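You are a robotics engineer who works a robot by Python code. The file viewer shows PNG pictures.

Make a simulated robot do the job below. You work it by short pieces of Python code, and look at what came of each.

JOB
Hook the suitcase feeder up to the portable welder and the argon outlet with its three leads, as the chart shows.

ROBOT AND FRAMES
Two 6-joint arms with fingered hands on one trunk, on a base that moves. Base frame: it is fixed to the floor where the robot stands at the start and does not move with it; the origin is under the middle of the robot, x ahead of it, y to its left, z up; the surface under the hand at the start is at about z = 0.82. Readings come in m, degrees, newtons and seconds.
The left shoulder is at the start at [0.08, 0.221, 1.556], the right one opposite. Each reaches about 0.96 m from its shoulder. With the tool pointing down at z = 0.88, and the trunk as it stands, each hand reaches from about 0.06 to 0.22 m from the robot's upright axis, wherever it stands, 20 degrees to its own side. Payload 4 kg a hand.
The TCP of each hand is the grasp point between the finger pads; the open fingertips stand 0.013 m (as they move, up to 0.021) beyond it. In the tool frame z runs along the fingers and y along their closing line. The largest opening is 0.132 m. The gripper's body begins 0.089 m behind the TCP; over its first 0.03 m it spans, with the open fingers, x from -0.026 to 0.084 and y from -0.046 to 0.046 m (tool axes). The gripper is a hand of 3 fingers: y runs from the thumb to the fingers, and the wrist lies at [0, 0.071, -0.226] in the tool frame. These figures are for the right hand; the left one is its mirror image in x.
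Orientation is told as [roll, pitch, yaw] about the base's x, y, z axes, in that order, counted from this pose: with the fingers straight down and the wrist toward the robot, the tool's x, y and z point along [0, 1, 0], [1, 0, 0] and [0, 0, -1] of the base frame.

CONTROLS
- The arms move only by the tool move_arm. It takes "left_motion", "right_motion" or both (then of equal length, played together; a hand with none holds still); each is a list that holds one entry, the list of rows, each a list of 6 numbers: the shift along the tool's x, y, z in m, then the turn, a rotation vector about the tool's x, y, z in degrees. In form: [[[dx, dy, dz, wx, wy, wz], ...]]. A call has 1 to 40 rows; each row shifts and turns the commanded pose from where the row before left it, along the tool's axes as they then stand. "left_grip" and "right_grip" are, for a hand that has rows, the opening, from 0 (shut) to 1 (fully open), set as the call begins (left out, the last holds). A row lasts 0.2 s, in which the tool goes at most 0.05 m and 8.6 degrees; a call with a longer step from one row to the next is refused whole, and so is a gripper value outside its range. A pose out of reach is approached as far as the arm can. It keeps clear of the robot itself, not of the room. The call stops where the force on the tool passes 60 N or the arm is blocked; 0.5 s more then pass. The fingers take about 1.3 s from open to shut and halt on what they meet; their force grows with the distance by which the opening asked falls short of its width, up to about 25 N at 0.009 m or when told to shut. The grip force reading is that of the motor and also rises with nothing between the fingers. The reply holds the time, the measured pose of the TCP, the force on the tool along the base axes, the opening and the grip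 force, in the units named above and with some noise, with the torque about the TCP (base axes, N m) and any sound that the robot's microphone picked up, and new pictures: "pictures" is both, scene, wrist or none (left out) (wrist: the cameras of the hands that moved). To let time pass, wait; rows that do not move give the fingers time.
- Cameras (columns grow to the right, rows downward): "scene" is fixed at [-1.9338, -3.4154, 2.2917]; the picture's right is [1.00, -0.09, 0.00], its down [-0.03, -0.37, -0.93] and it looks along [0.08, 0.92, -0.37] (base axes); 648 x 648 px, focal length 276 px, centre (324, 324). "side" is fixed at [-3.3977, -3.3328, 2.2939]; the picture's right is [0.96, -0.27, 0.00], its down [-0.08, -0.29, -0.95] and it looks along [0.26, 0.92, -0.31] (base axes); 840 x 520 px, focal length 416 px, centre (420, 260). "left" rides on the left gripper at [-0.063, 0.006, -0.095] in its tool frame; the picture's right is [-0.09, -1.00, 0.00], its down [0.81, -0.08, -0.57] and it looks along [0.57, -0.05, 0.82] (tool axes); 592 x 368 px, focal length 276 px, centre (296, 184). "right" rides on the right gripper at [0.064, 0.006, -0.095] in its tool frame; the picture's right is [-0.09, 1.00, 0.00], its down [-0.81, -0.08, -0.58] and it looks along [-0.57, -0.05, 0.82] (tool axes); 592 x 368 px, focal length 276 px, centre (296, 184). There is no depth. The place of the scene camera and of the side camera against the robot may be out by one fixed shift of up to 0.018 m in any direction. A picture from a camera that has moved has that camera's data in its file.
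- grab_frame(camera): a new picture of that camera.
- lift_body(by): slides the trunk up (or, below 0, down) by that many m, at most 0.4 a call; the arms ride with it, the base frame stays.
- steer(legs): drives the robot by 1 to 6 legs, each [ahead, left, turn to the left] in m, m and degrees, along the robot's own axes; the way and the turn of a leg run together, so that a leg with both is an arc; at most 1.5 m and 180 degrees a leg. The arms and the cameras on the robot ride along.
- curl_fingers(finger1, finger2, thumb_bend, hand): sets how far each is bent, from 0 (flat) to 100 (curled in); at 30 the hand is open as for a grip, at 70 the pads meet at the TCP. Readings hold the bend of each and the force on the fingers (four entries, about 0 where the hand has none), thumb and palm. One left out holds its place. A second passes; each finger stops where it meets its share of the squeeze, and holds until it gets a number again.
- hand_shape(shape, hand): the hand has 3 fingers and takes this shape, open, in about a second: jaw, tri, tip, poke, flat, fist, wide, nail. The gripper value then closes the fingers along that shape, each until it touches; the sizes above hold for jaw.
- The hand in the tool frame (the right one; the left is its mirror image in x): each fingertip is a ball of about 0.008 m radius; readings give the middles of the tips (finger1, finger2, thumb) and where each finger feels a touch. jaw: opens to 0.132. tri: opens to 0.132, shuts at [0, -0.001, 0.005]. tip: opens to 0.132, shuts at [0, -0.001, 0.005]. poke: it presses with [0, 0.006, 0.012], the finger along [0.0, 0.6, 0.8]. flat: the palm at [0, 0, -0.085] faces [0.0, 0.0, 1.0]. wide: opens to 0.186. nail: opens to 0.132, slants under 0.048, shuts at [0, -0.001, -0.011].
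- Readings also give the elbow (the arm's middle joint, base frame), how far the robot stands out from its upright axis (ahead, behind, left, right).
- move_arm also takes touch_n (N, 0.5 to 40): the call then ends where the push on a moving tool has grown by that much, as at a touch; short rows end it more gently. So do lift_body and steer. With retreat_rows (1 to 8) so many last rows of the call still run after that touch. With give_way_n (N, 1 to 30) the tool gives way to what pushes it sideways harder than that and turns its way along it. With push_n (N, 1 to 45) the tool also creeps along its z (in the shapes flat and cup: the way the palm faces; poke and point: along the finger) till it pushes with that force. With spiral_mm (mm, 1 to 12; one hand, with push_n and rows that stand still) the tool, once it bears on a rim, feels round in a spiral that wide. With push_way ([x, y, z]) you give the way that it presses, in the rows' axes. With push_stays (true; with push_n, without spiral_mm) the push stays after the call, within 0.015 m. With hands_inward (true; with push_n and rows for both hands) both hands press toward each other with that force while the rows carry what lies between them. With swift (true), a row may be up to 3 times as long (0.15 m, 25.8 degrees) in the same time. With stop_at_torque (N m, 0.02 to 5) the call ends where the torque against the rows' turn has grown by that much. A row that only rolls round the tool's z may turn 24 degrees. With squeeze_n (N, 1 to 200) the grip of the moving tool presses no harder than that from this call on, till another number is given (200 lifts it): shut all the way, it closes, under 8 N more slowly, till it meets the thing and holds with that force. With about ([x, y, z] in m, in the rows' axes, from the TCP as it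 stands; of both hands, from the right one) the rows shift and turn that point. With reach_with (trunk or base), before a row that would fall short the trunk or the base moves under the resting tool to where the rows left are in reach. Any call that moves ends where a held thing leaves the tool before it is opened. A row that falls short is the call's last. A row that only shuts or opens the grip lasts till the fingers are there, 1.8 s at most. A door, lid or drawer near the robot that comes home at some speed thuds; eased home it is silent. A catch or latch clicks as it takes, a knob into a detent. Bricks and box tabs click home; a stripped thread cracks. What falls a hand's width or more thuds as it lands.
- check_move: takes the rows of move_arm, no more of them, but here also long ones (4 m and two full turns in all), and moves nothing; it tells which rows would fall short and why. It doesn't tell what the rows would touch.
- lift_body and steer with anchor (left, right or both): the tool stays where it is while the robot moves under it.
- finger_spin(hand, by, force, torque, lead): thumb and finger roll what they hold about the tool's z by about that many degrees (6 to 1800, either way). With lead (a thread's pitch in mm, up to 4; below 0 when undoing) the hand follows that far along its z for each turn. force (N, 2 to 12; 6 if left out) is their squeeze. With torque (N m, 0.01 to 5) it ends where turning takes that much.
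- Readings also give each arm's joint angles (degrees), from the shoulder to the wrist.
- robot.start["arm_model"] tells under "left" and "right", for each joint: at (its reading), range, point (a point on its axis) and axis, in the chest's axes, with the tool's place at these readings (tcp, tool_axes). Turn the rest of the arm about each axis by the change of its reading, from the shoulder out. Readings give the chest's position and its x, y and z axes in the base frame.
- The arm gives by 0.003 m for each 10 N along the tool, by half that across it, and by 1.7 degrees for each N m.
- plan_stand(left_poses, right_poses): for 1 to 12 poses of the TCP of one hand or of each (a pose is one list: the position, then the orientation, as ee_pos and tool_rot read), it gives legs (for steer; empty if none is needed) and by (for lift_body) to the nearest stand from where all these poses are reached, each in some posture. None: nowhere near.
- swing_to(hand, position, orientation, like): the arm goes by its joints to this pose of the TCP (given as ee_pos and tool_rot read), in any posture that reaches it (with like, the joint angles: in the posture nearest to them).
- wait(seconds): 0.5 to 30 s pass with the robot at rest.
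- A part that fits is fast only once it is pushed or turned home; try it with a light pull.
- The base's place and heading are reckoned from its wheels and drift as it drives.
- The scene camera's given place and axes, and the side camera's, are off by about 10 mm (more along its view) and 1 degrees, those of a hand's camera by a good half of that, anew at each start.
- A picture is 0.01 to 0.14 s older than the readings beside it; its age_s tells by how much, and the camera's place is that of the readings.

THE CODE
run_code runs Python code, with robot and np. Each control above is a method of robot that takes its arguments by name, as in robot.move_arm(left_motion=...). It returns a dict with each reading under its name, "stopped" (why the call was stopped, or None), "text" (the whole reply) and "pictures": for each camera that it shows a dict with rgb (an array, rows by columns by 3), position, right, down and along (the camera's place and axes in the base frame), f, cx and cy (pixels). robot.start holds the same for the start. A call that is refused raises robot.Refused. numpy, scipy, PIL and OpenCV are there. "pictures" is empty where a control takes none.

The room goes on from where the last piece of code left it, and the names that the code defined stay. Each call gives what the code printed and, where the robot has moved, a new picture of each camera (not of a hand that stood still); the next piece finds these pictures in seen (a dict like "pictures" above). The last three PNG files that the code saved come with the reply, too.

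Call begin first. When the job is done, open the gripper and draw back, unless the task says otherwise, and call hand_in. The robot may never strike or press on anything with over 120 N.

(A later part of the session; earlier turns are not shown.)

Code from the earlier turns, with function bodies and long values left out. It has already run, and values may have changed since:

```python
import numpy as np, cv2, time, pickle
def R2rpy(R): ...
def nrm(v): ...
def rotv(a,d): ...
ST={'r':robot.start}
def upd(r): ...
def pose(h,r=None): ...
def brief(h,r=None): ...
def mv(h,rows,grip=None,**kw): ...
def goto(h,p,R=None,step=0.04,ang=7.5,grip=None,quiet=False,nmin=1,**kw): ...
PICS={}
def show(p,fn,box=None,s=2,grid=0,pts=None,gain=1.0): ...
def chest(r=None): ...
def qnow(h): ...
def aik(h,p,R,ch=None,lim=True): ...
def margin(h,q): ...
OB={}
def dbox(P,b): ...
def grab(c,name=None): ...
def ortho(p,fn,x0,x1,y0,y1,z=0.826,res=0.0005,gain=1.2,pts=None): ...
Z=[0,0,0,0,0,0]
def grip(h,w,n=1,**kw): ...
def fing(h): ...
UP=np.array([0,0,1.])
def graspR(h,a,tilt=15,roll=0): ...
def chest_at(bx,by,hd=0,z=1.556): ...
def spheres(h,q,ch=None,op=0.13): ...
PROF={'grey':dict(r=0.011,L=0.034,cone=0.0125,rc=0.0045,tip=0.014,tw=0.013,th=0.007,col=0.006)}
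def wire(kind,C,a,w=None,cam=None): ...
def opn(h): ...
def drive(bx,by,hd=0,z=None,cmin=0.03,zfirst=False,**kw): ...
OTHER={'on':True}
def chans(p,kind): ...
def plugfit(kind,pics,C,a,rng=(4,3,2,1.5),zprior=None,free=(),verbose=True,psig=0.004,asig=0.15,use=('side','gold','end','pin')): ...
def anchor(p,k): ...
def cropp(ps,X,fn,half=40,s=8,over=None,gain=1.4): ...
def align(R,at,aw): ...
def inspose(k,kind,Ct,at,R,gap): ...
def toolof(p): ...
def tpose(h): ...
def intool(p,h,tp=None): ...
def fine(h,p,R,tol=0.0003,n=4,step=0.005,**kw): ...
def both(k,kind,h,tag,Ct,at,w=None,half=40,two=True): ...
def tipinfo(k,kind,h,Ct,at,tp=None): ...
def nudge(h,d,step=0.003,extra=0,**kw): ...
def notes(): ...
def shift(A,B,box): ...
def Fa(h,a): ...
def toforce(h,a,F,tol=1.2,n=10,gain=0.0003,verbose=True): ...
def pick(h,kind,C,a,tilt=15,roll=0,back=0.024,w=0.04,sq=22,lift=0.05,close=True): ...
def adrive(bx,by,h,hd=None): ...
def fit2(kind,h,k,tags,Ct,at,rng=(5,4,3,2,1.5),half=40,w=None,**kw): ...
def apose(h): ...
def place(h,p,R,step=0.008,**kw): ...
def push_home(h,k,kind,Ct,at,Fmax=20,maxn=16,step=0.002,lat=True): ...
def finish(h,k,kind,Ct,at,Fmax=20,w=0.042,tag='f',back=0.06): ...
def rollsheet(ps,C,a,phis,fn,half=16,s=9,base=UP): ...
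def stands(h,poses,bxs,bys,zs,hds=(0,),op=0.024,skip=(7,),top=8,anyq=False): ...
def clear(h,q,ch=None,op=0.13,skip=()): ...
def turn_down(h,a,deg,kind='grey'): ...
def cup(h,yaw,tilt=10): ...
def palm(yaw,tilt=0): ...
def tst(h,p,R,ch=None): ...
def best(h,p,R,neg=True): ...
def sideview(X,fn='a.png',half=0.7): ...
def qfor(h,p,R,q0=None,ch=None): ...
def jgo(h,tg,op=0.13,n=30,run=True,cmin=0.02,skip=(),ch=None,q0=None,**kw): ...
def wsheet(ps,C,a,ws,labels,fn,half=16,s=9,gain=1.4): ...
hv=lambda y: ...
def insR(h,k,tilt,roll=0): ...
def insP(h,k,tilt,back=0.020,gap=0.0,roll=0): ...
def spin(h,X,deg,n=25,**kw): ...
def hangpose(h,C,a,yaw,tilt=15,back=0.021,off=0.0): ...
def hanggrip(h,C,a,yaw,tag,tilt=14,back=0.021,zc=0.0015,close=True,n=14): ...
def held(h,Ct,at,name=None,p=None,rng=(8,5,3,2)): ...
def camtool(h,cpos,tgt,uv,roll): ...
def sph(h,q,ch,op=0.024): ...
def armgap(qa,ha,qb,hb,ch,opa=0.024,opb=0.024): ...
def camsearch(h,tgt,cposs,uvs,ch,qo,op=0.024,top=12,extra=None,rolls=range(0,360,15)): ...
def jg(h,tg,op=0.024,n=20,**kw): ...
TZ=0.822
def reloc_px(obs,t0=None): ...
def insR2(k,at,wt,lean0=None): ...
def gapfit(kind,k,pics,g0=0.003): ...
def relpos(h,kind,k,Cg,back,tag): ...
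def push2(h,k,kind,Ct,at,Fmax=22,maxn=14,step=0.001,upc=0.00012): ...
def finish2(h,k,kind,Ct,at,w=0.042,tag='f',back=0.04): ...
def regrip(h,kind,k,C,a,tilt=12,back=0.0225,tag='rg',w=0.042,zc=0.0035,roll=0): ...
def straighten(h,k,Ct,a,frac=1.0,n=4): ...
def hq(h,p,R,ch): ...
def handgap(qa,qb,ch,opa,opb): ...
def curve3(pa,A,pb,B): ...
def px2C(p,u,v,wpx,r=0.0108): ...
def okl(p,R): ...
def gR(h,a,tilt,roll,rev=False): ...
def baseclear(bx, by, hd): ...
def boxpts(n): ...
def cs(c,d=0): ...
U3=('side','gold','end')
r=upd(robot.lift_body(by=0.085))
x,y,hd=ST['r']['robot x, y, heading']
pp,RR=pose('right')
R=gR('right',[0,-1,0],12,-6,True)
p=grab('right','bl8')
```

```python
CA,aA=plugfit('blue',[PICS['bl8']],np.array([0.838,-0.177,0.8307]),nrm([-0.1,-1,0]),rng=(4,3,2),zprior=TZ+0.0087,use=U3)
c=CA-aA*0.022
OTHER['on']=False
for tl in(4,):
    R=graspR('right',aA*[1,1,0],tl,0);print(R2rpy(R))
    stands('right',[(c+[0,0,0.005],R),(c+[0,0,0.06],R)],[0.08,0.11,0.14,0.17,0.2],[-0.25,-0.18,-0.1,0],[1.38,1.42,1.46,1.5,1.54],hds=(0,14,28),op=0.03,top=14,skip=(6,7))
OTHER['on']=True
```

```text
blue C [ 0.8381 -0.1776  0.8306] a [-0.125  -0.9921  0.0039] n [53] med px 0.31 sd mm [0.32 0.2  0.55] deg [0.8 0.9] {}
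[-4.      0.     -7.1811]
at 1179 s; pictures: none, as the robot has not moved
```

```python
OTHER['on']=False
def scan(h,poses,bxs,bys,zs,hds,op=0.03,top=8,skip=(6,7),w=700):
    res=[]
    for bx in bxs:
     for by in bys:
      for z in zs:
       for hd in hds:
        ch=chest_at(bx,by,hd,z);sc=99;cl=(9,);qs=[]
        for p,R in poses:
            S=[q for q in aik(h,p,R,ch) if q[5]<0]
            if not S: sc=-999;break
            q=max(S,key=lambda q:margin(h,q));c_=clear(h,q,ch,op,skip);cl=min(cl,c_);sc=min(sc,margin(h,q),c_[0]*w);qs.append(np.round(q).astype(int).tolist())
        if sc>-999: res.append((round(float(sc),1),(bx,by,z,hd),cl,round(float(baseclear(bx,by,hd)),3),qs))
    res.sort(key=lambda t:-t[0])
    for r_ in res[:top]: print('  ',r_)
    return res
for h,rev,tl,ro in(('right',False,4,0),('right',False,4,4),('right',False,0,0),('left',False,4,0),('left',False,2,-4),('right',True,3,0),('right',True,0,-4),('left',True,3,0)):
    R=gR(h,aA*[1,1,0],tl,ro,rev);print(h,rev,tl,ro,np.round(R2rpy(R)),np.round(R[:,2],2))
    scan(h,[(c+[0,0,0.005],R),(c+[0,0,0.03],R)],[0.05,0.1,0.15,0.2,0.23],[-0.3,-0.2,-0.1,0,0.1],[1.42,1.47,1.52,1.57],(-28,0,28),top=4)
OTHER['on']=True
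```

```text
right False 4 0 [-4.  0. -7.] [-0.01 -0.07 -1.  ]
   (8.6, (0.23, 0, 1.57, 28), (0.076, 'wall', 'wrist'), 0.018, [[27, 36, 0, 18, 2, -95, 9], [27, 28, 0, 38, 2, -106, 9]])
   (6.1, (0.23, -0.2, 1.52, 28), (0.076, 'wall', 'wrist'), 0.029, [[6, 38, 0, 25, 16, -100, 29], [6, 33, 0, 39, 17, -109, 31]])
   (3.6, (0.2, -0.1, 1.52, 28), (0.076, 'wall', 'wrist'), 0.053, [[17, 38, 0, 25, 9, -102, 19], [17, 33, 0, 40, 9, -111, 20]])
   (2.1, (0.2, 0.1, 1.52, 28), (0.058, 'yelh', 'fore'), 0.043, [[38, 36, 0, 28, -5, -105, -1], [38, 32, 0, 41, -5, -113, -1]])
right False 4 4 [-4. -4. -7.] [ 0.06 -0.08 -1.  ]
   (11.6, (0.23, -0.1, 1.57, 28), (0.077, 'yel', 'palm'), 0.023, [[15, 32, 0, 28, 9, -95, 19], [15, 26, 0, 42, 9, -103, 21]])
   (10.1, (0.23, 0.1, 1.57, 28), (0.072, 'yelh', 'fore'), 0.013, [[38, 30, 0, 31, -5, -97, -1], [38, 25, 0, 44, -5, -105, -1]])
   (8.6, (0.23, 0, 1.57, 28), (0.077, 'yel', 'palm'), 0.018, [[27, 27, 0, 36, 2, -99, 10], [27, 23, 0, 47, 2, -106, 10]])
   (6.2, (0.23, -0.2, 1.52, 28), (0.071, 'yel', 'fore'), 0.029, [[5, 32, 0, 38, 15, -102, 31], [5, 29, 0, 47, 15, -109, 33]])
right False 0 0 [ 0.  0. -7.] [-0. -0. -1.]
   (8.3, (0.23, 0, 1.57, 28), (0.079, 'wall', 'wrist'), 0.018, [[29, 34, 0, 22, 4, -96, 5], [29, 27, 0, 39, 4, -107, 6]])
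   (5.5, (0.23, -0.3, 1.47, 28), (0.079, 'wall', 'wrist'), 0.034, [[-2, 42, 0, 28, 23, -102, 36], [-2, 38, 0, 40, 24, -109, 39]])
   (5.5, (0.23, -0.2, 1.52, 28), (0.079, 'wall', 'wrist'), 0.029, [[7, 34, 0, 32, 18, -102, 26], [7, 31, 0, 43, 19, -109, 29]])
   (3.2, (0.2, -0.1, 1.52, 28), (0.078, 'yel', 'fore'), 0.053, [[18, 35, 0, 30, 11, -104, 16], [18, 31, 0, 42, 12, -112, 18]])
left False 4 0 [  4.   0. 173.] [-0.01 -0.07 -1.  ]
   (4.2, (0.05, -0.3, 1.52, -28), (0.006, 'yel', 'wrist'), 0.206, [[29, 38, 0, 25, 20, -25, 159], [29, 33, 0, 40, 15, -34, 164]])
   (4.2, (0.1, -0.3, 1.57, -28), (0.006, 'yel', 'wrist'), 0.156, [[29, 30, 0, 29, 23, -22, 155], [29, 25, 0, 43, 17, -30, 162]])
   (4.2, (0.15, -0.3, 1.57, -28), (0.006, 'yel', 'fore'), 0.106, [[29, 17, 0, 51, 17, -30, 161], [29, 14, 0, 59, 14, -35, 164]])
   (4.2, (0.2, -0.1, 1.52, 0), (0.006, 'yel', 'wrist'), 0.105, [[-27, 42, 0, 16, -27, -22, -137], [-27, 34, 0, 36, -18, -33, -147]])
left False 2 -4 [  2.  -4. 173.] [-0.07 -0.03 -1.  ]
   (15.4, (0.2, 0, 1.57, -28), (0.022, 'yel', 'wrist'), 0.04, [[-8, 36, 0, 20, -35, -27, -123], [-8, 28, 0, 38, -26, -37, -133]])
   (15.4, (0.23, 0.1, 1.52, -28), (0.022, 'yel', 'wrist'), 0.004, [[-18, 40, 0, 22, -35, -37, -116], [-18, 34, 0, 38, -29, -46, -124]])
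   (13.3, (0.15, -0.1, 1.57, -28), (0.019, 'yelh', 'fore'), 0.095, [[4, 32, 0, 27, -19, -25, -148], [4, 26, 0, 42, -15, -34, -153]])
   (11.2, (0.23, 0, 1.57, -28), (0.016, 'yelh', 'fore'), 0.01, [[-10, 26, 0, 38, -29, -35, -128], [-10, 22, 0, 49, -25, -41, -133]])
right True 3 0 [  3.   0. 173.] [-0.01 -0.05 -1.  ]
   (4.2, (0.05, -0.2, 1.47, 28), (0.006, 'yel', 'wrist'), 0.209, [[6, 45, 0, 20, -36, -36, -128], [6, 40, 0, 36, -30, -45, -136]])
   (4.2, (0.05, 0, 1.52, 28), (0.006, 'yel', 'wrist'), 0.198, [[26, 37, 0, 27, -20, -26, -157], [26, 32, 0, 40, -15, -34, -162]])
   (4.2, (0.1, -0.3, 1.47, 28), (0.006, 'yel', 'wrist'), 0.164, [[-5, 48, 0, 15, -43, -40, -113], [-5, 40, 0, 35, -36, -50, -124]])
   (4.2, (0.1, -0.2, 1.52, 28), (0.006, 'yel', 'wrist'), 0.159, [[4, 36, 0, 29, -38, -37, -125], [4, 31, 0, 42, -32, -43, -132]])
right True 0 -4 [  0.  -4. 173.] [-0.07  0.01 -1.  ]
   (14.7, (0.15, -0.3, 1.52, 28), (0.021, 'yel', 'wrist'), 0.114, [[-6, 40, 0, 22, -37, -40, -115], [-6, 34, 0, 38, -31, -48, -123]])
   (14.7, (0.15, -0.2, 1.57, 28), (0.021, 'yel', 'wrist'), 0.109, [[4, 32, 0, 26, -35, -32, -123], [4, 27, 0, 41, -29, -40, -131]])
   (14.7, (0.2, 0, 1.57, 0), (0.021, 'yel', 'wrist'), 0.1, [[-8, 35, 0, 21, -23, -23, -146], [-8, 28, 0, 39, -16, -33, -154]])
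   (14.7, (0.23, -0.3, 1.57, 28), (0.021, 'yel', 'wrist'), 0.034, [[-11, 27, 0, 37, -38, -43, -110], [-11, 23, 0, 48, -34, -49, -116]])
left True 3 0 [-3.  0. -7.] [-0.01 -0.05 -1.  ]
   (8.6, (0.23, -0.3, 1.57, -28), (0.077, 'wall', 'wrist'), 0.026, [[26, 36, 0, 18, -1, -94, -6], [26, 28, 0, 38, -1, -106, -7]])
   (5.2, (0.23, -0.1, 1.52, -28), (0.066, 'yelh', 'fore'), 0.015, [[5, 39, 0, 22, 12, -100, 12], [5, 33, 0, 38, 13, -110, 15]])
   (3.2, (0.2, -0.2, 1.52, -28), (0.061, 'yelh', 'fore'), 0.051, [[16, 39, 0, 24, 5, -102, 3], [16, 33, 0, 39, 6, -112, 4]])
   (0.5, (0.2, -0.3, 1.52, -28), (0.064, 'yelh', 'fore'), 0.056, [[27, 33, 0, 34, -2, -107, -7], [27, 30, 0, 45, -2, -115, -7]])
at 1179 s; pictures: none, as the robot has not moved
```

```python
OTHER['on']=False
x,y,hd=ST['r']['robot x, y, heading']
for zc in(1.53,1.55):
  ch=chest_at(x,y,hd,zc)
  R=gR('right',aA*[1,1,0],3,-3,True);q=qfor('right',c+[0,0,0.004],R,ch=ch);print(zc,np.round(q),round(margin('right',q)),clear('right',q,ch,0.03,(6,7)))
  for xx in (0.84,0.80,0.76,0.72,0.68,0.64,0.58):
    best=[]
    for yy in np.arange(-0.40,-0.19,0.015):
      for hdg in(-100,-115,-130,-145,-160):
        R=gR('right',rotv(UP,hdg)@[1,0,0],3,-3,True);p=np.array([xx,yy,0.852])
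        for q in aik('right',p,R,ch):
            if q[5]<0:
                S=spheres('right',q,ch,0.012);cl=min(((dbox(S[:,:3],OB[n])-S[:,3]).min(),n) for n in('yel','grn','yelh'))
                best.append((round(min(cl[0],margin('right',q)/300),3),round(yy,3),hdg,cl[1],np.round(q).astype(int).tolist()))
    best.sort(key=lambda t:-t[0]);print('  ',xx,best[:2])
OTHER['on']=True
```

```text
1.53 [   6.   34.    0.   31.  -33.  -37. -131.] 29 (0.016, 'yel', 'fore')
   0.84 [(np.float64(0.05), np.float64(-0.205), -145, 'yel', [9, 42, 0, 20, -43, -61, -86]), (np.float64(0.047), np.float64(-0.22), -145, 'yel', [10, 38, 0, 26, -42, -62, -89])]
   0.8 [(np.float64(0.032), np.float64(-0.265), -160, 'grn', [14, 27, 0, 47, -39, -76, -86]), (np.float64(0.029), np.float64(-0.25), -160, 'yel', [12, 28, 0, 45, -38, -76, -85])]
   0.76 [(np.float64(0.014), np.float64(-0.265), -100, 'grn', [16, 9, 0, 73, -20, -50, -150]), (np.float64(0.011), np.float64(-0.28), -160, 'yel', [14, 18, 0, 61, -38, -80, -90])]
   0.72 [(np.float64(0.018), np.float64(-0.295), -130, 'yel', [16, 5, 0, 78, -34, -64, -119]), (np.float64(0.014), np.float64(-0.265), -100, 'yel', [14, 2, 0, 81, -21, -51, -149])]
   0.68 [(np.float64(0.029), np.float64(-0.325), -160, 'grn', [18, 3, 0, 81, -37, -81, -96]), (np.float64(0.029), np.float64(-0.31), -115, 'grn', [18, -4, 0, 88, -27, -57, -137])]
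   0.64 [(np.float64(0.065), np.float64(-0.4), -160, 'grn', [29, -5, 0, 89, -37, -75, -105]), (np.float64(0.065), np.float64(-0.385), -160, 'grn', [27, -5, 0, 89, -37, -76, -103])]
   0.58 [(np.float64(0.112), np.float64(-0.4), -130, 'yel', [32, -18, 0, 100, -28, -56, -135]), (np.float64(0.105), np.float64(-0.4), -145, 'yel', [30, -16, 0, 99, -34, -65, -119])]
Traceback (most recent call last):
  File "code207", line 5, in <module>
    R=gR('right',aA*[1,1,0],3,-3,True);q=qfor('right',c+[0,0,0.004],R,ch=ch);print(zc,np.round(q),round(margin('right',q)),clear('right',q,ch,0.03,(6,7)))
                                         ~~~~^^^^^^^^^^^^^^^^^^^^^^^^^^^^^^^
  File "code101", line 4, in qfor
    if not S: raise RuntimeError('no ik')
              ^^^^^^^^^^^^^^^^^^^^^^^^^^^
RuntimeError: no ik
at 1179 s; pictures: none, as the robot has not moved
```

```python
drive(*ST['r']['robot x, y, heading'],z=1.525)
Rb=gR('right',aA*[1,1,0],3,-2.5,True);c=CA-aA*0.019;c[2]=TZ+0.0087
grip('right',0.03)
jg('right',[(c+[0.005,0,0.10],Rb),(c+[0,0,0.035],Rb)],op=0.03,n=16,cmin=0.012,skip=(6,7),touch_n=6)
p=grab('right','bm1');CA,aA=plugfit('blue',[p],CA,aA,rng=(8,5,3,2),zprior=TZ+0.0087,use=U3)
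cropp([p,p],CA-aA*0.008,'a.png',half=72,s=5,over=wire('blue',CA,aA),gain=1.5)
c=CA-aA*0.019;c[2]=TZ+0.0087;q=qfor('right',c+[0,0,0.004],Rb);print(q,clear('right',q,None,0.03,(6,7)))
```

```text
drive clear (0.091, 'yel', 'tip', 'right')
lift None [0.1138, -0.1749, 1.525]
right end q [   6   28    0   47  -27  -46 -139] margin 5 clear (0.033, 'yel', 'wrist') step 0.026 ang 2.2
right t 1190.3 pos [0.841, -0.1577, 0.8657] rot [2.8, -2.8, 172.2] F [0.4, -0.6, 0.4] T [0.01, 0.04, 0.01] open 0.03 gf 0.0 q [6.4, 27.9, 0.0, 48.6, -26.5, -46.8, -138.7] stopped None
blue C [ 0.8381 -0.1782  0.8306] a [-0.1204 -0.9923  0.0304] n [52] med px 0.14 sd mm [0.09 0.24 0.47] deg [0.2 1.2] {}
[   6.3161   32.4514    0.       34.8748  -31.5165  -38.7253 -132.6527] (0.013, 'yel', 'fore')
at 1190 s; pictures: scene, right, left, side, a.png
```

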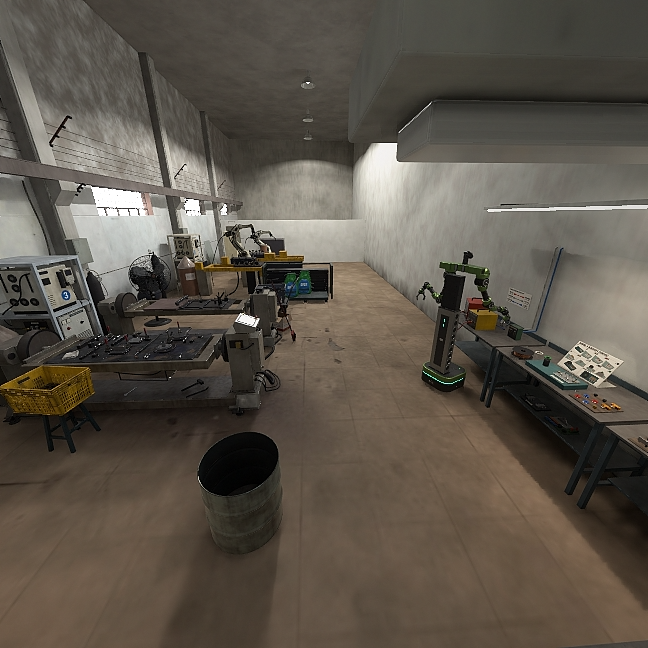

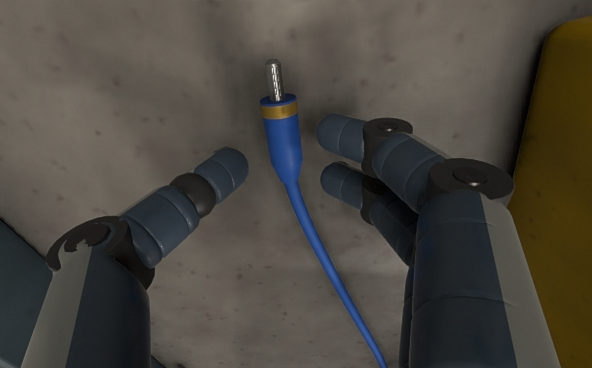

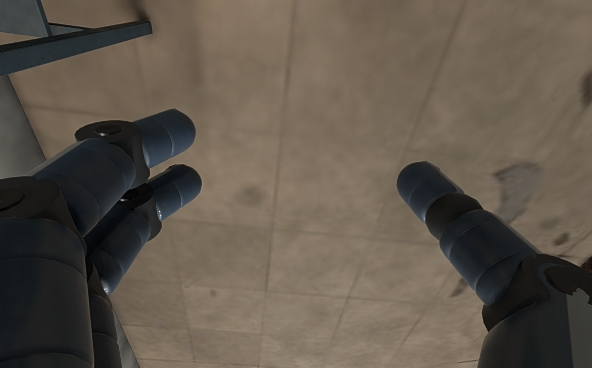

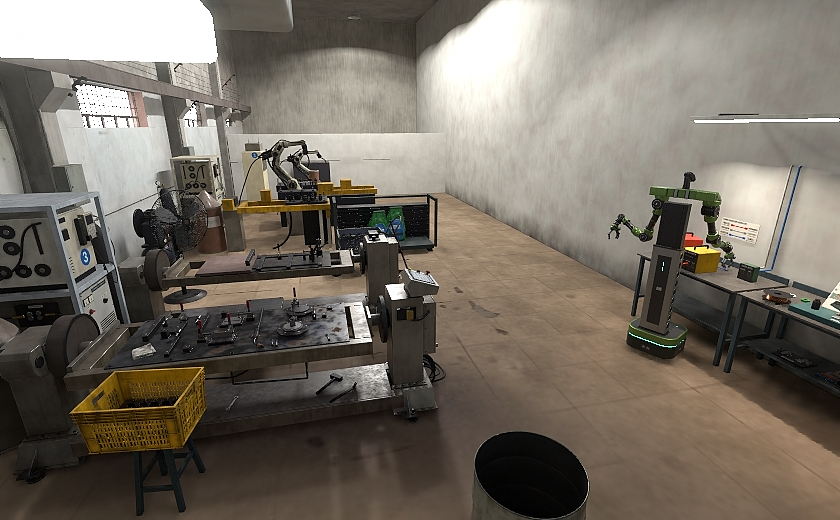

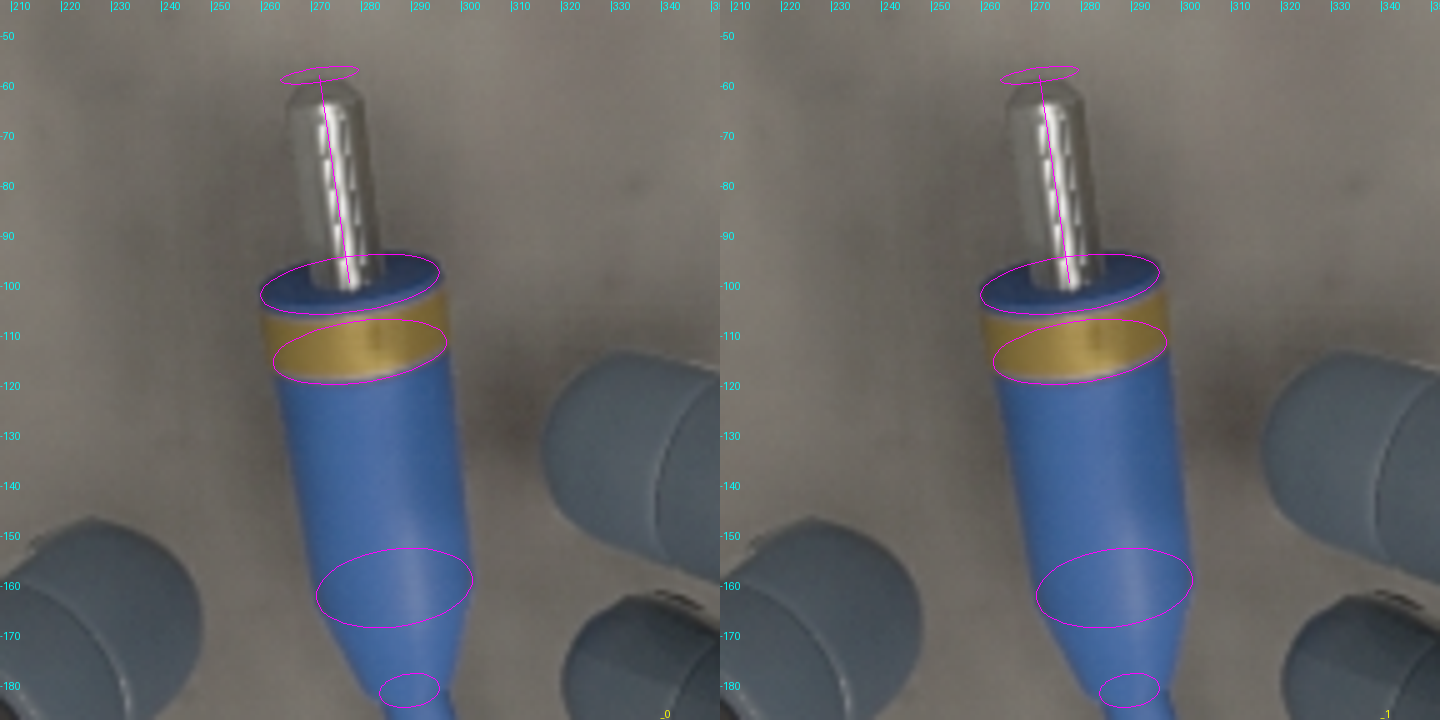

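```python
PROF['blue']['tip']=0.018
def tz(h,n=5):
    L=[]
    for i in range(n):
        r=mv(h,[Z]);t=r.get(h+'_touch')
        if t and all(x is not None for x in t): L.append([x[2] for x in t])
    print('touch z',np.round(np.mean(L,0)*1e3,1) if L else None,'open',ST['r'][h+'_gripper_opening'] if h+'_gripper_opening' in ST['r'] else opn(h))
def inhand(h,Ct,at,tag,rng=(6,4,3,2),pic=True):
    p=grab(h,tag);q_=intool(p,h);Ct,at=plugfit('blue',[q_],Ct,at,rng=rng,use=U3,verbose=False)
    print('in hand C',Ct,'tilt %.1f'%np.degrees(np.arcsin(at[2])),'yaw %.1f'%np.degrees(np.arcsin(at[1])),'centre at thumb',Ct-at*(Ct[0]/at[0]),'back %.4f'%(Ct[0]/at[0]))
    if pic: cropp([q_,q_],Ct-at*0.008,'a.png',half=72,s=5,over=wire('blue',Ct,at),gain=1.5)
    return Ct,at
tcp=c-Rb[:,2]*0.005
goto('right',tcp+[0,0,0.008],Rb,step=0.004,touch_n=3)
r=goto('right',tcp+[0,0,-0.005],Rb,step=0.001,touch_n=3.0);fing('right')
pp,RR=pose('right');print('tips',[np.round((pp+RR@np.array(t)),4) for t in r['right_fingertips']])
grip('right',0.0,squeeze_n=7);fing('right');grip('right',0.0,squeeze_n=16,n=3);fing('right');print(ST['r']['right_contact_force'])
pp,RR=apose('right');Ct0,at0=RR.T@(CA-pp),RR.T@aA
Cb,ab=inhand('right',Ct0,at0,'bm2',pic=False)
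pp,RR=pose('right');goto('right',pp+[0,-0.004,0.012],step=0.004);tz('right')
Cb,ab=inhand('right',Cb,ab,'bm3')
upd(robot.wait(seconds=6));tz('right');Cb,ab=inhand('right',Cb,ab,'bm4')
```

```text
right t 1192.0 pos [0.8405, -0.1608, 0.8428] rot [3.3, -2.3, 173.2] F [0.2, 0.5, 0.1] T [0.0, 0.01, -0.01] open 0.03 gf 0.1 q [6.3, 29.9, 0.0, 41.2, -29.5, -41.7, -135.8] stopped None
right t 1194.8 pos [0.8397, -0.1582, 0.8355] rot [2.8, -2.3, 172.7] F [-0.5, 0.4, 1.5] T [-0.02, -0.01, 0.0] open 0.0307 gf 0.0 q [6.2, 30.8, 0.0, 38.3, -30.7, -40.0, -133.5] stopped stopped in row 12 (right hand): the force on the tool changed by as much as was asked; the commanded pose now lies on the row's line, as far along as the tool got
right jaw open 0.0307 bend [61.0, 61.0, 61.0] tips [[0.0115, 0.0229, 0.0057], [-0.0119, 0.023, 0.0052], [0.0002, -0.0246, 0.0032]] ff [0.0, 0.1, 0.0, 0.0, 0.5, 0.0] gf 0.0
    right_touch [None, None, [-0.0052, -0.0259, 0.0152]]
tips [array([ 0.8153, -0.1669,  0.8313]), array([ 0.8182, -0.1437,  0.8307]), array([ 0.8639, -0.1617,  0.8313])]
right jaw open 0.0144 bend [66.0, 66.0, 65.0] tips [[0.0125, 0.0155, 0.0047], [-0.0119, 0.0154, 0.0052], [0.0002, -0.0148, 0.0035]] ff [3.1, 3.0, 0.0, 0.0, 6.0, 0.0] gf 7.1
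    right_touch [[0.0102, 0.0088, 0.0053], [-0.0127, 0.0091, 0.0064], [0.0003, -0.0084, 0.0047]]
right jaw open 0.014 bend [66.0, 66.0, 66.0] tips [[0.0119, 0.0137, 0.0051], [-0.0119, 0.0154, 0.0052], [-0.0006, -0.0144, 0.0029]] ff [7.7, 7.7, 0.0, 0.0, 15.3, 0.0] gf 15.7
    right_touch [[0.0108, 0.0092, 0.0054], [-0.012, 0.0089, 0.0061], [-0.0006, -0.0084, 0.0046]]
[0.3, -1.1, 0.0]
in hand C [0.0186 0.0001 0.0075] tilt 0.3 yaw -0.0 centre at thumb [0.     0.0001 0.0074] back 0.0186
right t 1198.4 pos [0.8396, -0.162, 0.847] rot [2.8, -2.3, 172.7] F [-0.5, 0.1, -1.0] T [-0.05, -0.06, 0.01] open 0.014 gf 15.6 q [6.7, 29.0, 0.0, 43.5, -28.5, -42.7, -136.5] stopped None
touch z [6.1 5.9 5.2] open 0.014
in hand C [ 0.0174 -0.0002  0.0093] tilt 2.5 yaw -0.4 centre at thumb [ 0.     -0.0001  0.0085] back 0.0174
touch z [6.2 6.2 4.8] open 0.0141
in hand C [ 0.0176 -0.0004  0.009 ] tilt 2.5 yaw -0.6 centre at thumb [ 0.     -0.0002  0.0082] back 0.0176
at 1207 s; pictures: scene, right, side, a.png
```

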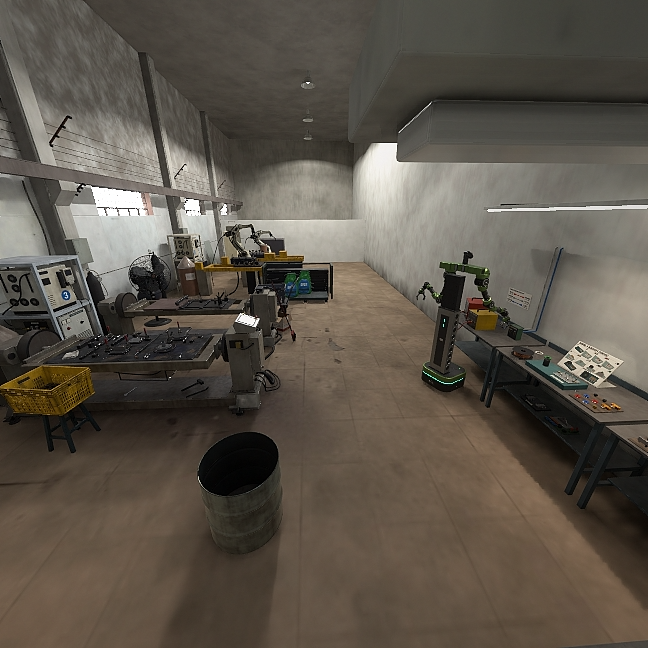

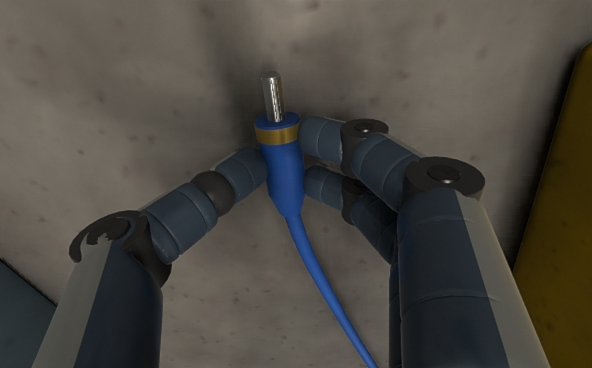

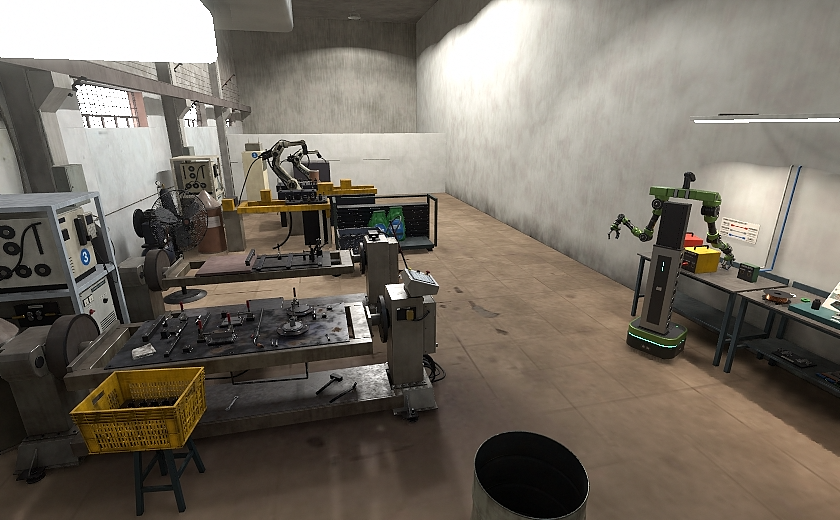

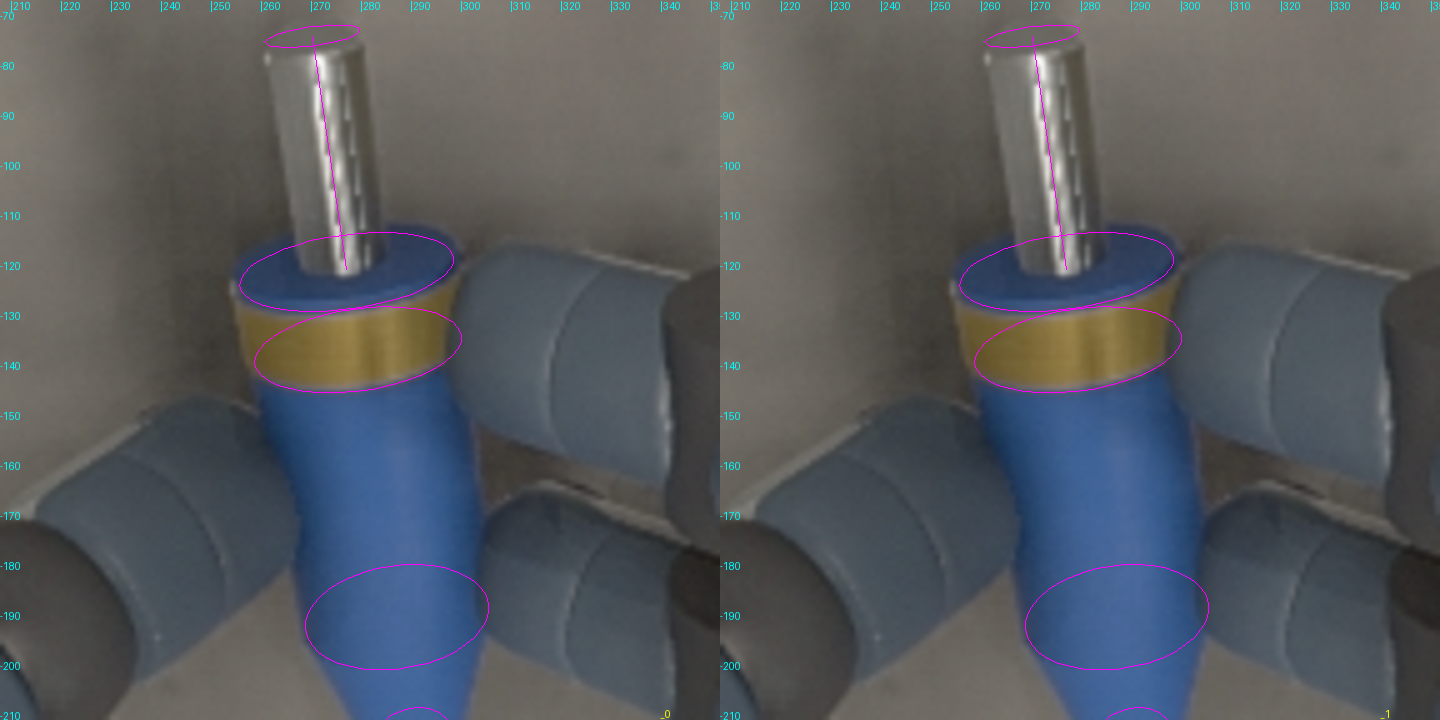

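```python
def Rh(hdg,tl=3,ro=-2.5): return gR('right',rotv(UP,hdg)@[1,0,0],tl,ro,True)
W=[(np.array([0.83,-0.225,0.868]),Rh(-99)),(np.array([0.80,-0.258,0.888]),Rh(-101)),(np.array([0.76,-0.268,0.892]),Rh(-103)),(np.array([0.71,-0.282,0.888]),Rh(-106)),(np.array([0.66,-0.315,0.87]),Rh(-108))]
for p_,R_ in W:
    q=qfor('right',p_,R_);print(np.round(q),round(margin('right',q)),clear('right',q,None,0.014,(6,7)))
jgo('right',W[:3],op=0.014,n=24,skip=(6,7),cmin=0.015,touch_n=None) if False else None
jgo('right',W[:3],op=0.014,n=24,skip=(6,7),cmin=0.015);tz('right',3)
p=grab('right','bm5');show(p,'a.png',s=2)
```

```text
[  13.   22.    0.   58.  -22.  -48. -147.] 25 (0.03, 'yel', 'wrist')
[  15.   14.    0.   73.  -20.  -54. -151.] 21 (0.03, 'grn', 'cam')
[  15.    8.    0.   82.  -21.  -58. -150.] 22 (0.025, 'grn', 'cam')
[  15.   -0.    0.   91.  -22.  -60. -147.] 25 (0.023, 'grn', 'cam')
[  19.   -8.    0.   96.  -22.  -56. -147.] 25 (0.053, 'grn', 'palm')
right end q [  15    8    0   82  -21  -58 -150] margin 21 clear (0.019, 'yel', 'wrist') step 0.012 ang 0.5
right t 1212.6 pos [0.7621, -0.2686, 0.894] rot [3.1, -2.6, 167.1] F [-0.4, 0.5, -1.4] T [0.01, -0.01, 0.02] open 0.0141 gf 16.0 q [15.6, 7.5, 0.0, 82.7, -20.3, -57.9, -150.3] stopped None
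touch z [5.1 6.4 4.8] open 0.0141
at 1214 s; pictures: scene, right, side, a.png
```

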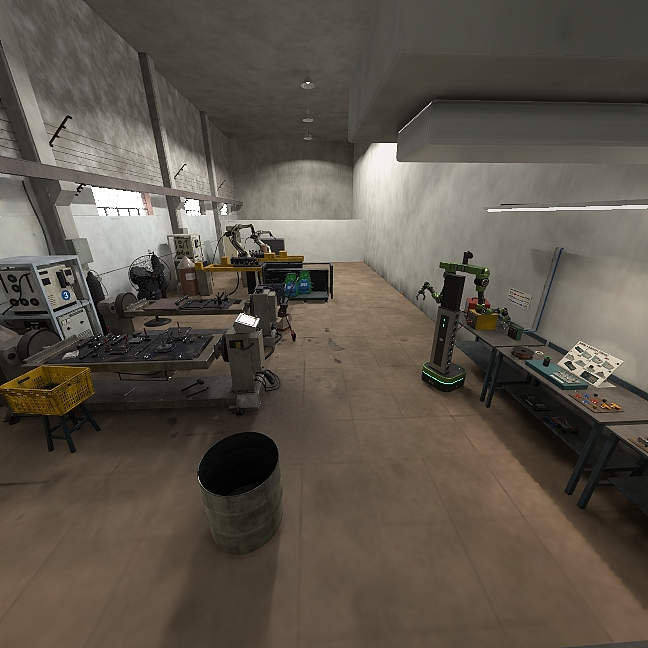

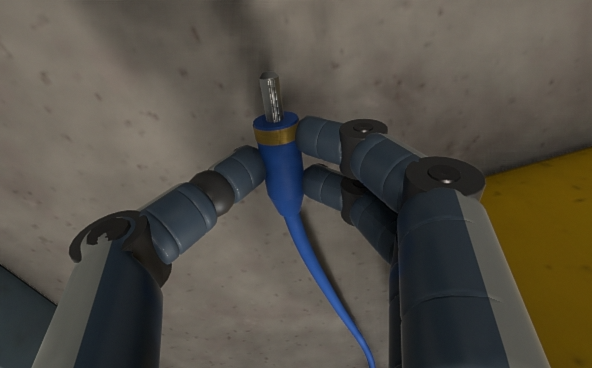

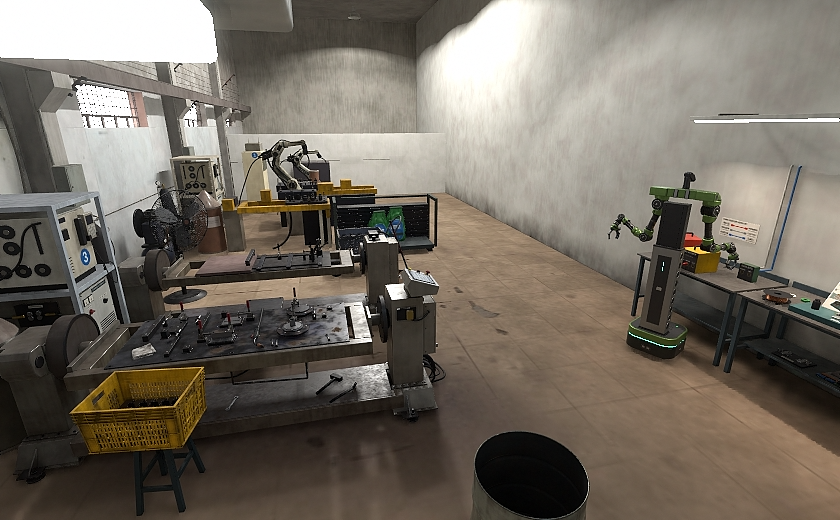

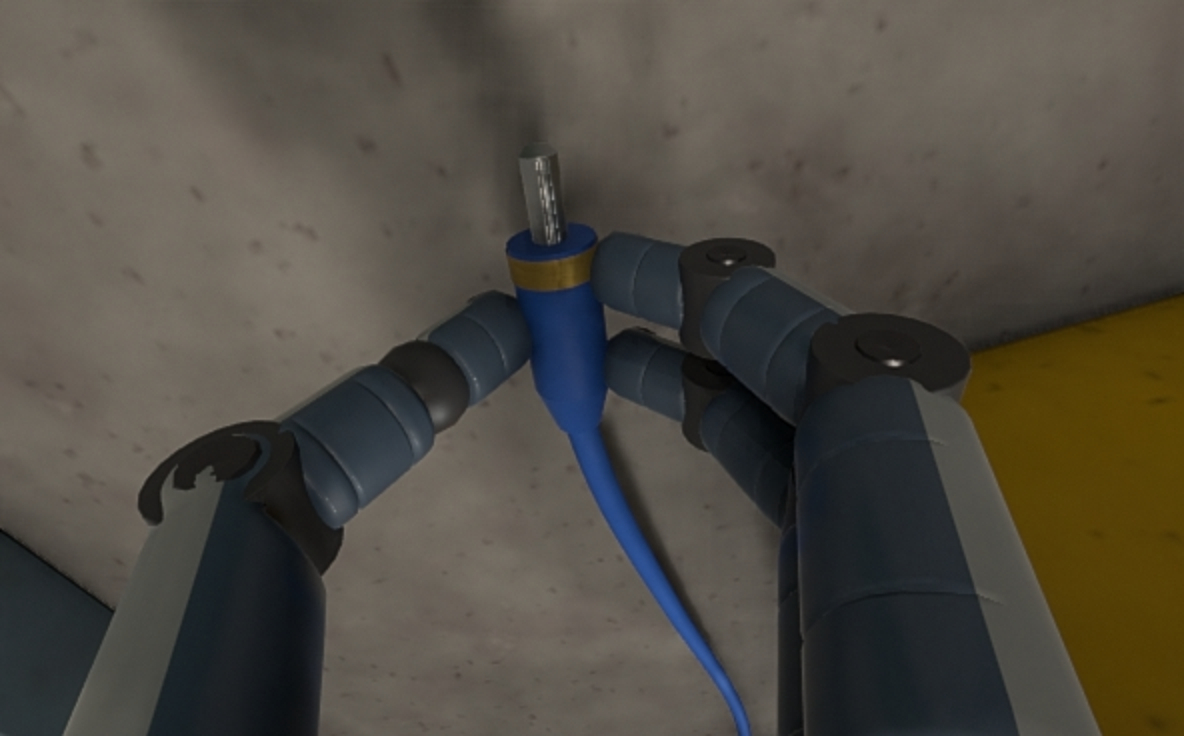

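```python
W2=[(np.array([0.715,-0.282,0.89]),Rh(-106)),(np.array([0.675,-0.315,0.878]),Rh(-110)),(np.array([0.655,-0.39,0.862]),Rh(-115))]
jgo('right',W2,op=0.014,n=24,skip=(6,7),cmin=0.015);tz('right',3)
p=grab('right','bm6');sideview(np.array([0.8,-0.15,0.85]),'a.png',0.35)
```

```text
right end q [  31   -8    0   95  -19  -53 -152] margin 20 clear (0.02, 'grn', 'cam') step 0.019 ang 1.5
right t 1218.9 pos [0.6554, -0.3908, 0.8618] rot [3.1, -2.6, 155.0] F [0.6, -0.4, 0.1] T [0.02, 0.02, 0.01] open 0.014 gf 15.9 q [31.4, -8.7, 0.0, 95.2, -18.7, -53.4, -153.1] stopped None
touch z [5.2 6.1 4.9] open 0.014
at 1220 s; pictures: scene, right, side, a.png
```

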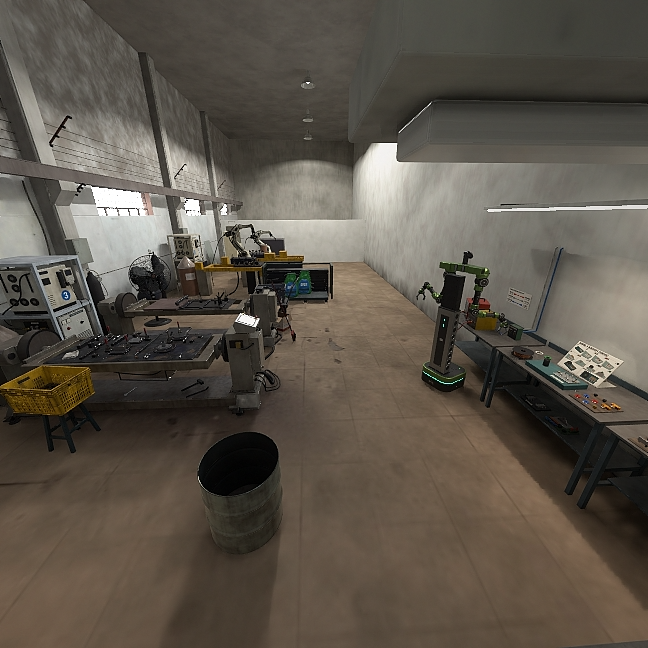

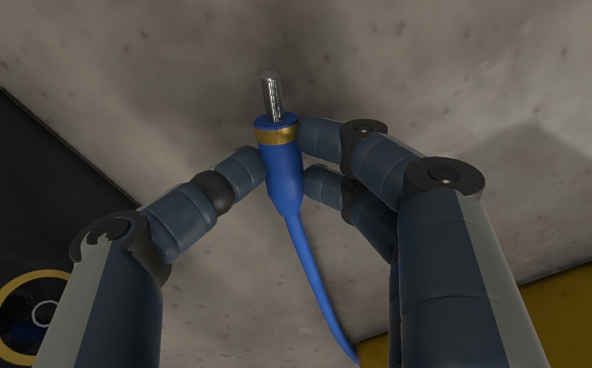

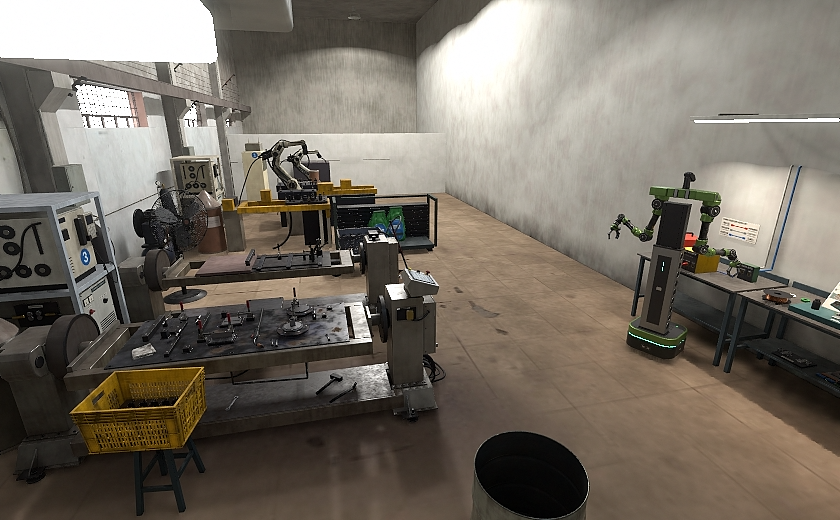

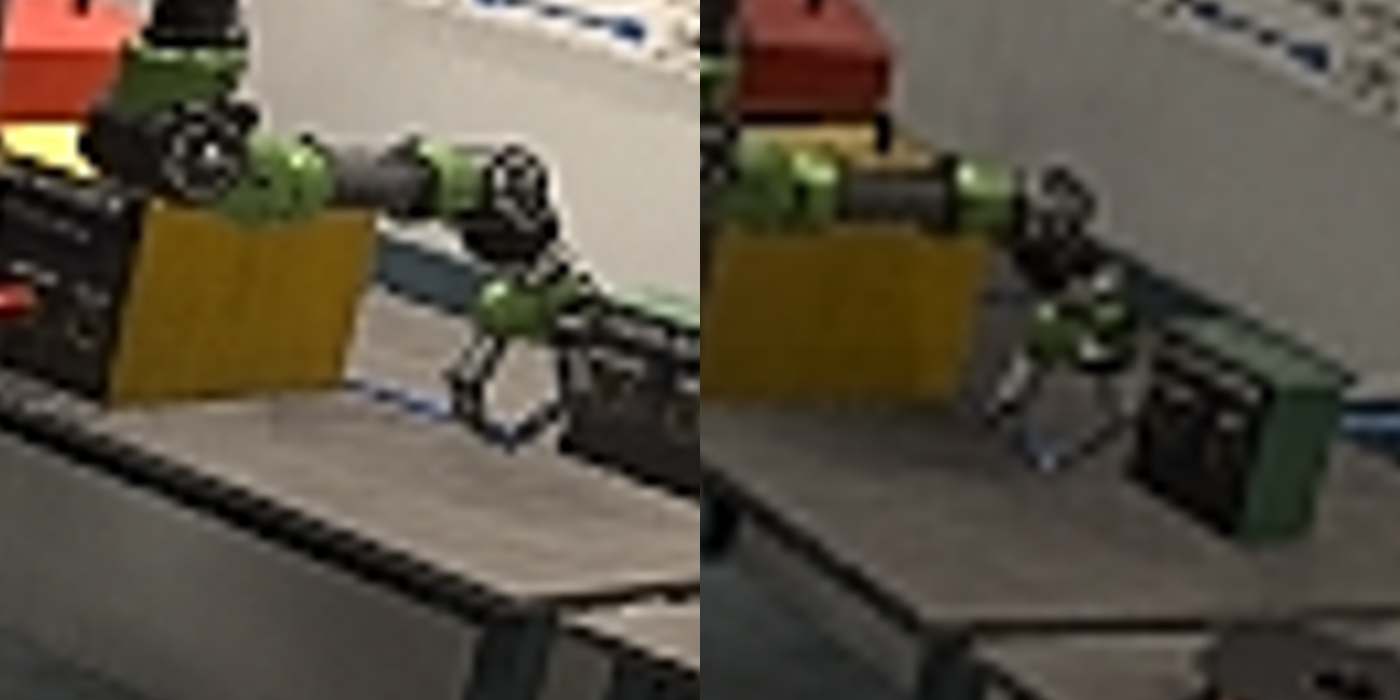

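```python
out=camsearch('left',np.array([0.87,0.02,0.83]),[(0.68,0.0,1.40),(0.72,0.05,1.38),(0.62,0.0,1.45),(0.74,-0.05,1.36)],[(296,100),(296,140)],chest(),[qnow('right')],op=0.08,top=10,rolls=range(0,360,20))
```

```text
(np.float64(39.4), (0.74, -0.05, 1.36), (296, 140), 340, (0.102, 'column', 'upper'), np.float64(0.197), [-44, 36, 0, 93, -5, -73, 133]) [ 0.76 -0.05  1.26] x [-0.55 -0.53 -0.65] z [ 0.49  0.43 -0.76]
(np.float64(37.8), (0.72, 0.05, 1.38), (296, 140), 300, (0.102, 'column', 'upper'), np.float64(0.247), [-31, 32, 0, 103, 12, -77, 130]) [0.74 0.03 1.28] x [-0.54 -0.63 -0.56] z [ 0.52  0.27 -0.81]
(np.float64(36.4), (0.74, -0.05, 1.36), (296, 100), 340, (0.102, 'column', 'upper'), np.float64(0.201), [-42, 38, 0, 93, 1, -78, 136]) [ 0.75 -0.06  1.26] x [-0.61 -0.58 -0.54] z [ 0.42  0.34 -0.84]
(np.float64(35.2), (0.68, 0.0, 1.4), (296, 140), 320, (0.102, 'column', 'upper'), np.float64(0.222), [-38, 29, 0, 112, 5, -80, 129]) [ 0.7  -0.01  1.3 ] x [-0.52 -0.55 -0.65] z [ 0.57  0.33 -0.75]
(np.float64(34.9), (0.74, -0.05, 1.36), (296, 140), 0, (0.102, 'column', 'upper'), np.float64(0.216), [-39, 34, 0, 96, 12, -80, 112]) [ 0.75 -0.05  1.26] x [-0.71 -0.26 -0.66] z [ 0.58  0.31 -0.75]
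(np.float64(32.4), (0.72, 0.05, 1.38), (296, 100), 300, (0.102, 'column', 'upper'), np.float64(0.252), [-30, 35, 0, 103, 18, -83, 134]) [0.73 0.02 1.28] x [-0.6  -0.66 -0.44] z [ 0.45  0.17 -0.87]
(np.float64(31.3), (0.72, 0.05, 1.38), (296, 140), 320, (0.102, 'column', 'upper'), np.float64(0.265), [-26, 32, 0, 104, 29, -84, 110]) [0.74 0.04 1.28] x [-0.7  -0.37 -0.62] z [ 0.61  0.16 -0.78]
(np.float64(30.9), (0.74, -0.05, 1.36), (296, 100), 260, (0.102, 'column', 'upper'), np.float64(0.17), [-48, 61, 0, 50, -51, -84, -139]) [ 0.78 -0.06  1.27] x [ 0.57 -0.77 -0.28] z [ 0.04  0.37 -0.93]
(np.float64(29.5), (0.74, -0.05, 1.36), (296, 140), 260, (0.102, 'column', 'upper'), np.float64(0.169), [-48, 64, 0, 40, -55, -86, -139]) [ 0.77 -0.05  1.26] x [ 0.57 -0.72 -0.4 ] z [-0.05  0.46 -0.89]
(np.float64(29.3), (0.68, 0.0, 1.4), (296, 100), 320, (0.102, 'column', 'upper'), np.float64(0.226), [-37, 31, 0, 111, 10, -86, 133]) [ 0.69 -0.02  1.3 ] x [-0.6  -0.59 -0.54] z [ 0.51  0.24 -0.83]
at 1220 s; pictures: none, as the robot has not moved
```

```python
qv=np.array(out[7][6],float)
jg('left',[[25,25,0,115,-45,-95,-128]],op=0.08,n=24)
jg('left',[[-20,50,0,80,-50,-88,-135],qv],op=0.08,n=28)
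p=grab('left','bm7');show(p,'a.png',s=2)
ortho(p,'b.png',0.6,1.06,-0.35,0.3,z=0.8307,res=0.0005)
```

```text
left end q [  25   25    0  115  -45  -95 -128] margin 11 clear (0.102, 'column', 'upper') step 0.041 ang 5.1
left t 1225.2 pos [0.3291, 0.5511, 1.2543] rot [17.6, 16.4, -55.7] F [-0.5, -0.1, 0.3] T [0.04, -0.01, 0.0] open 0.0798 gf 0.2 q [25.2, 24.8, 0.0, 116.0, -45.1, -95.5, -128.4] stopped None
left end q [ -48   61    0   50  -51  -84 -139] margin 20 clear (0.102, 'column', 'upper') step 0.059 ang 6.0
left end q [ -48   61    0   50  -51  -84 -139] margin 20 clear (0.102, 'column', 'upper') step 0.046 ang 4.6
left t 1234.0 pos [0.7847, -0.064, 1.274] rot [-16.7, 14.9, -148.0] F [-0.1, -0.4, 1.2] T [-0.03, -0.03, -0.04] open 0.0798 gf 0.0 q [-48.5, 60.0, 0.0, 52.6, -51.3, -85.1, -140.0] stopped None
at 1234 s; pictures: scene, left, side, a.png, b.png
```

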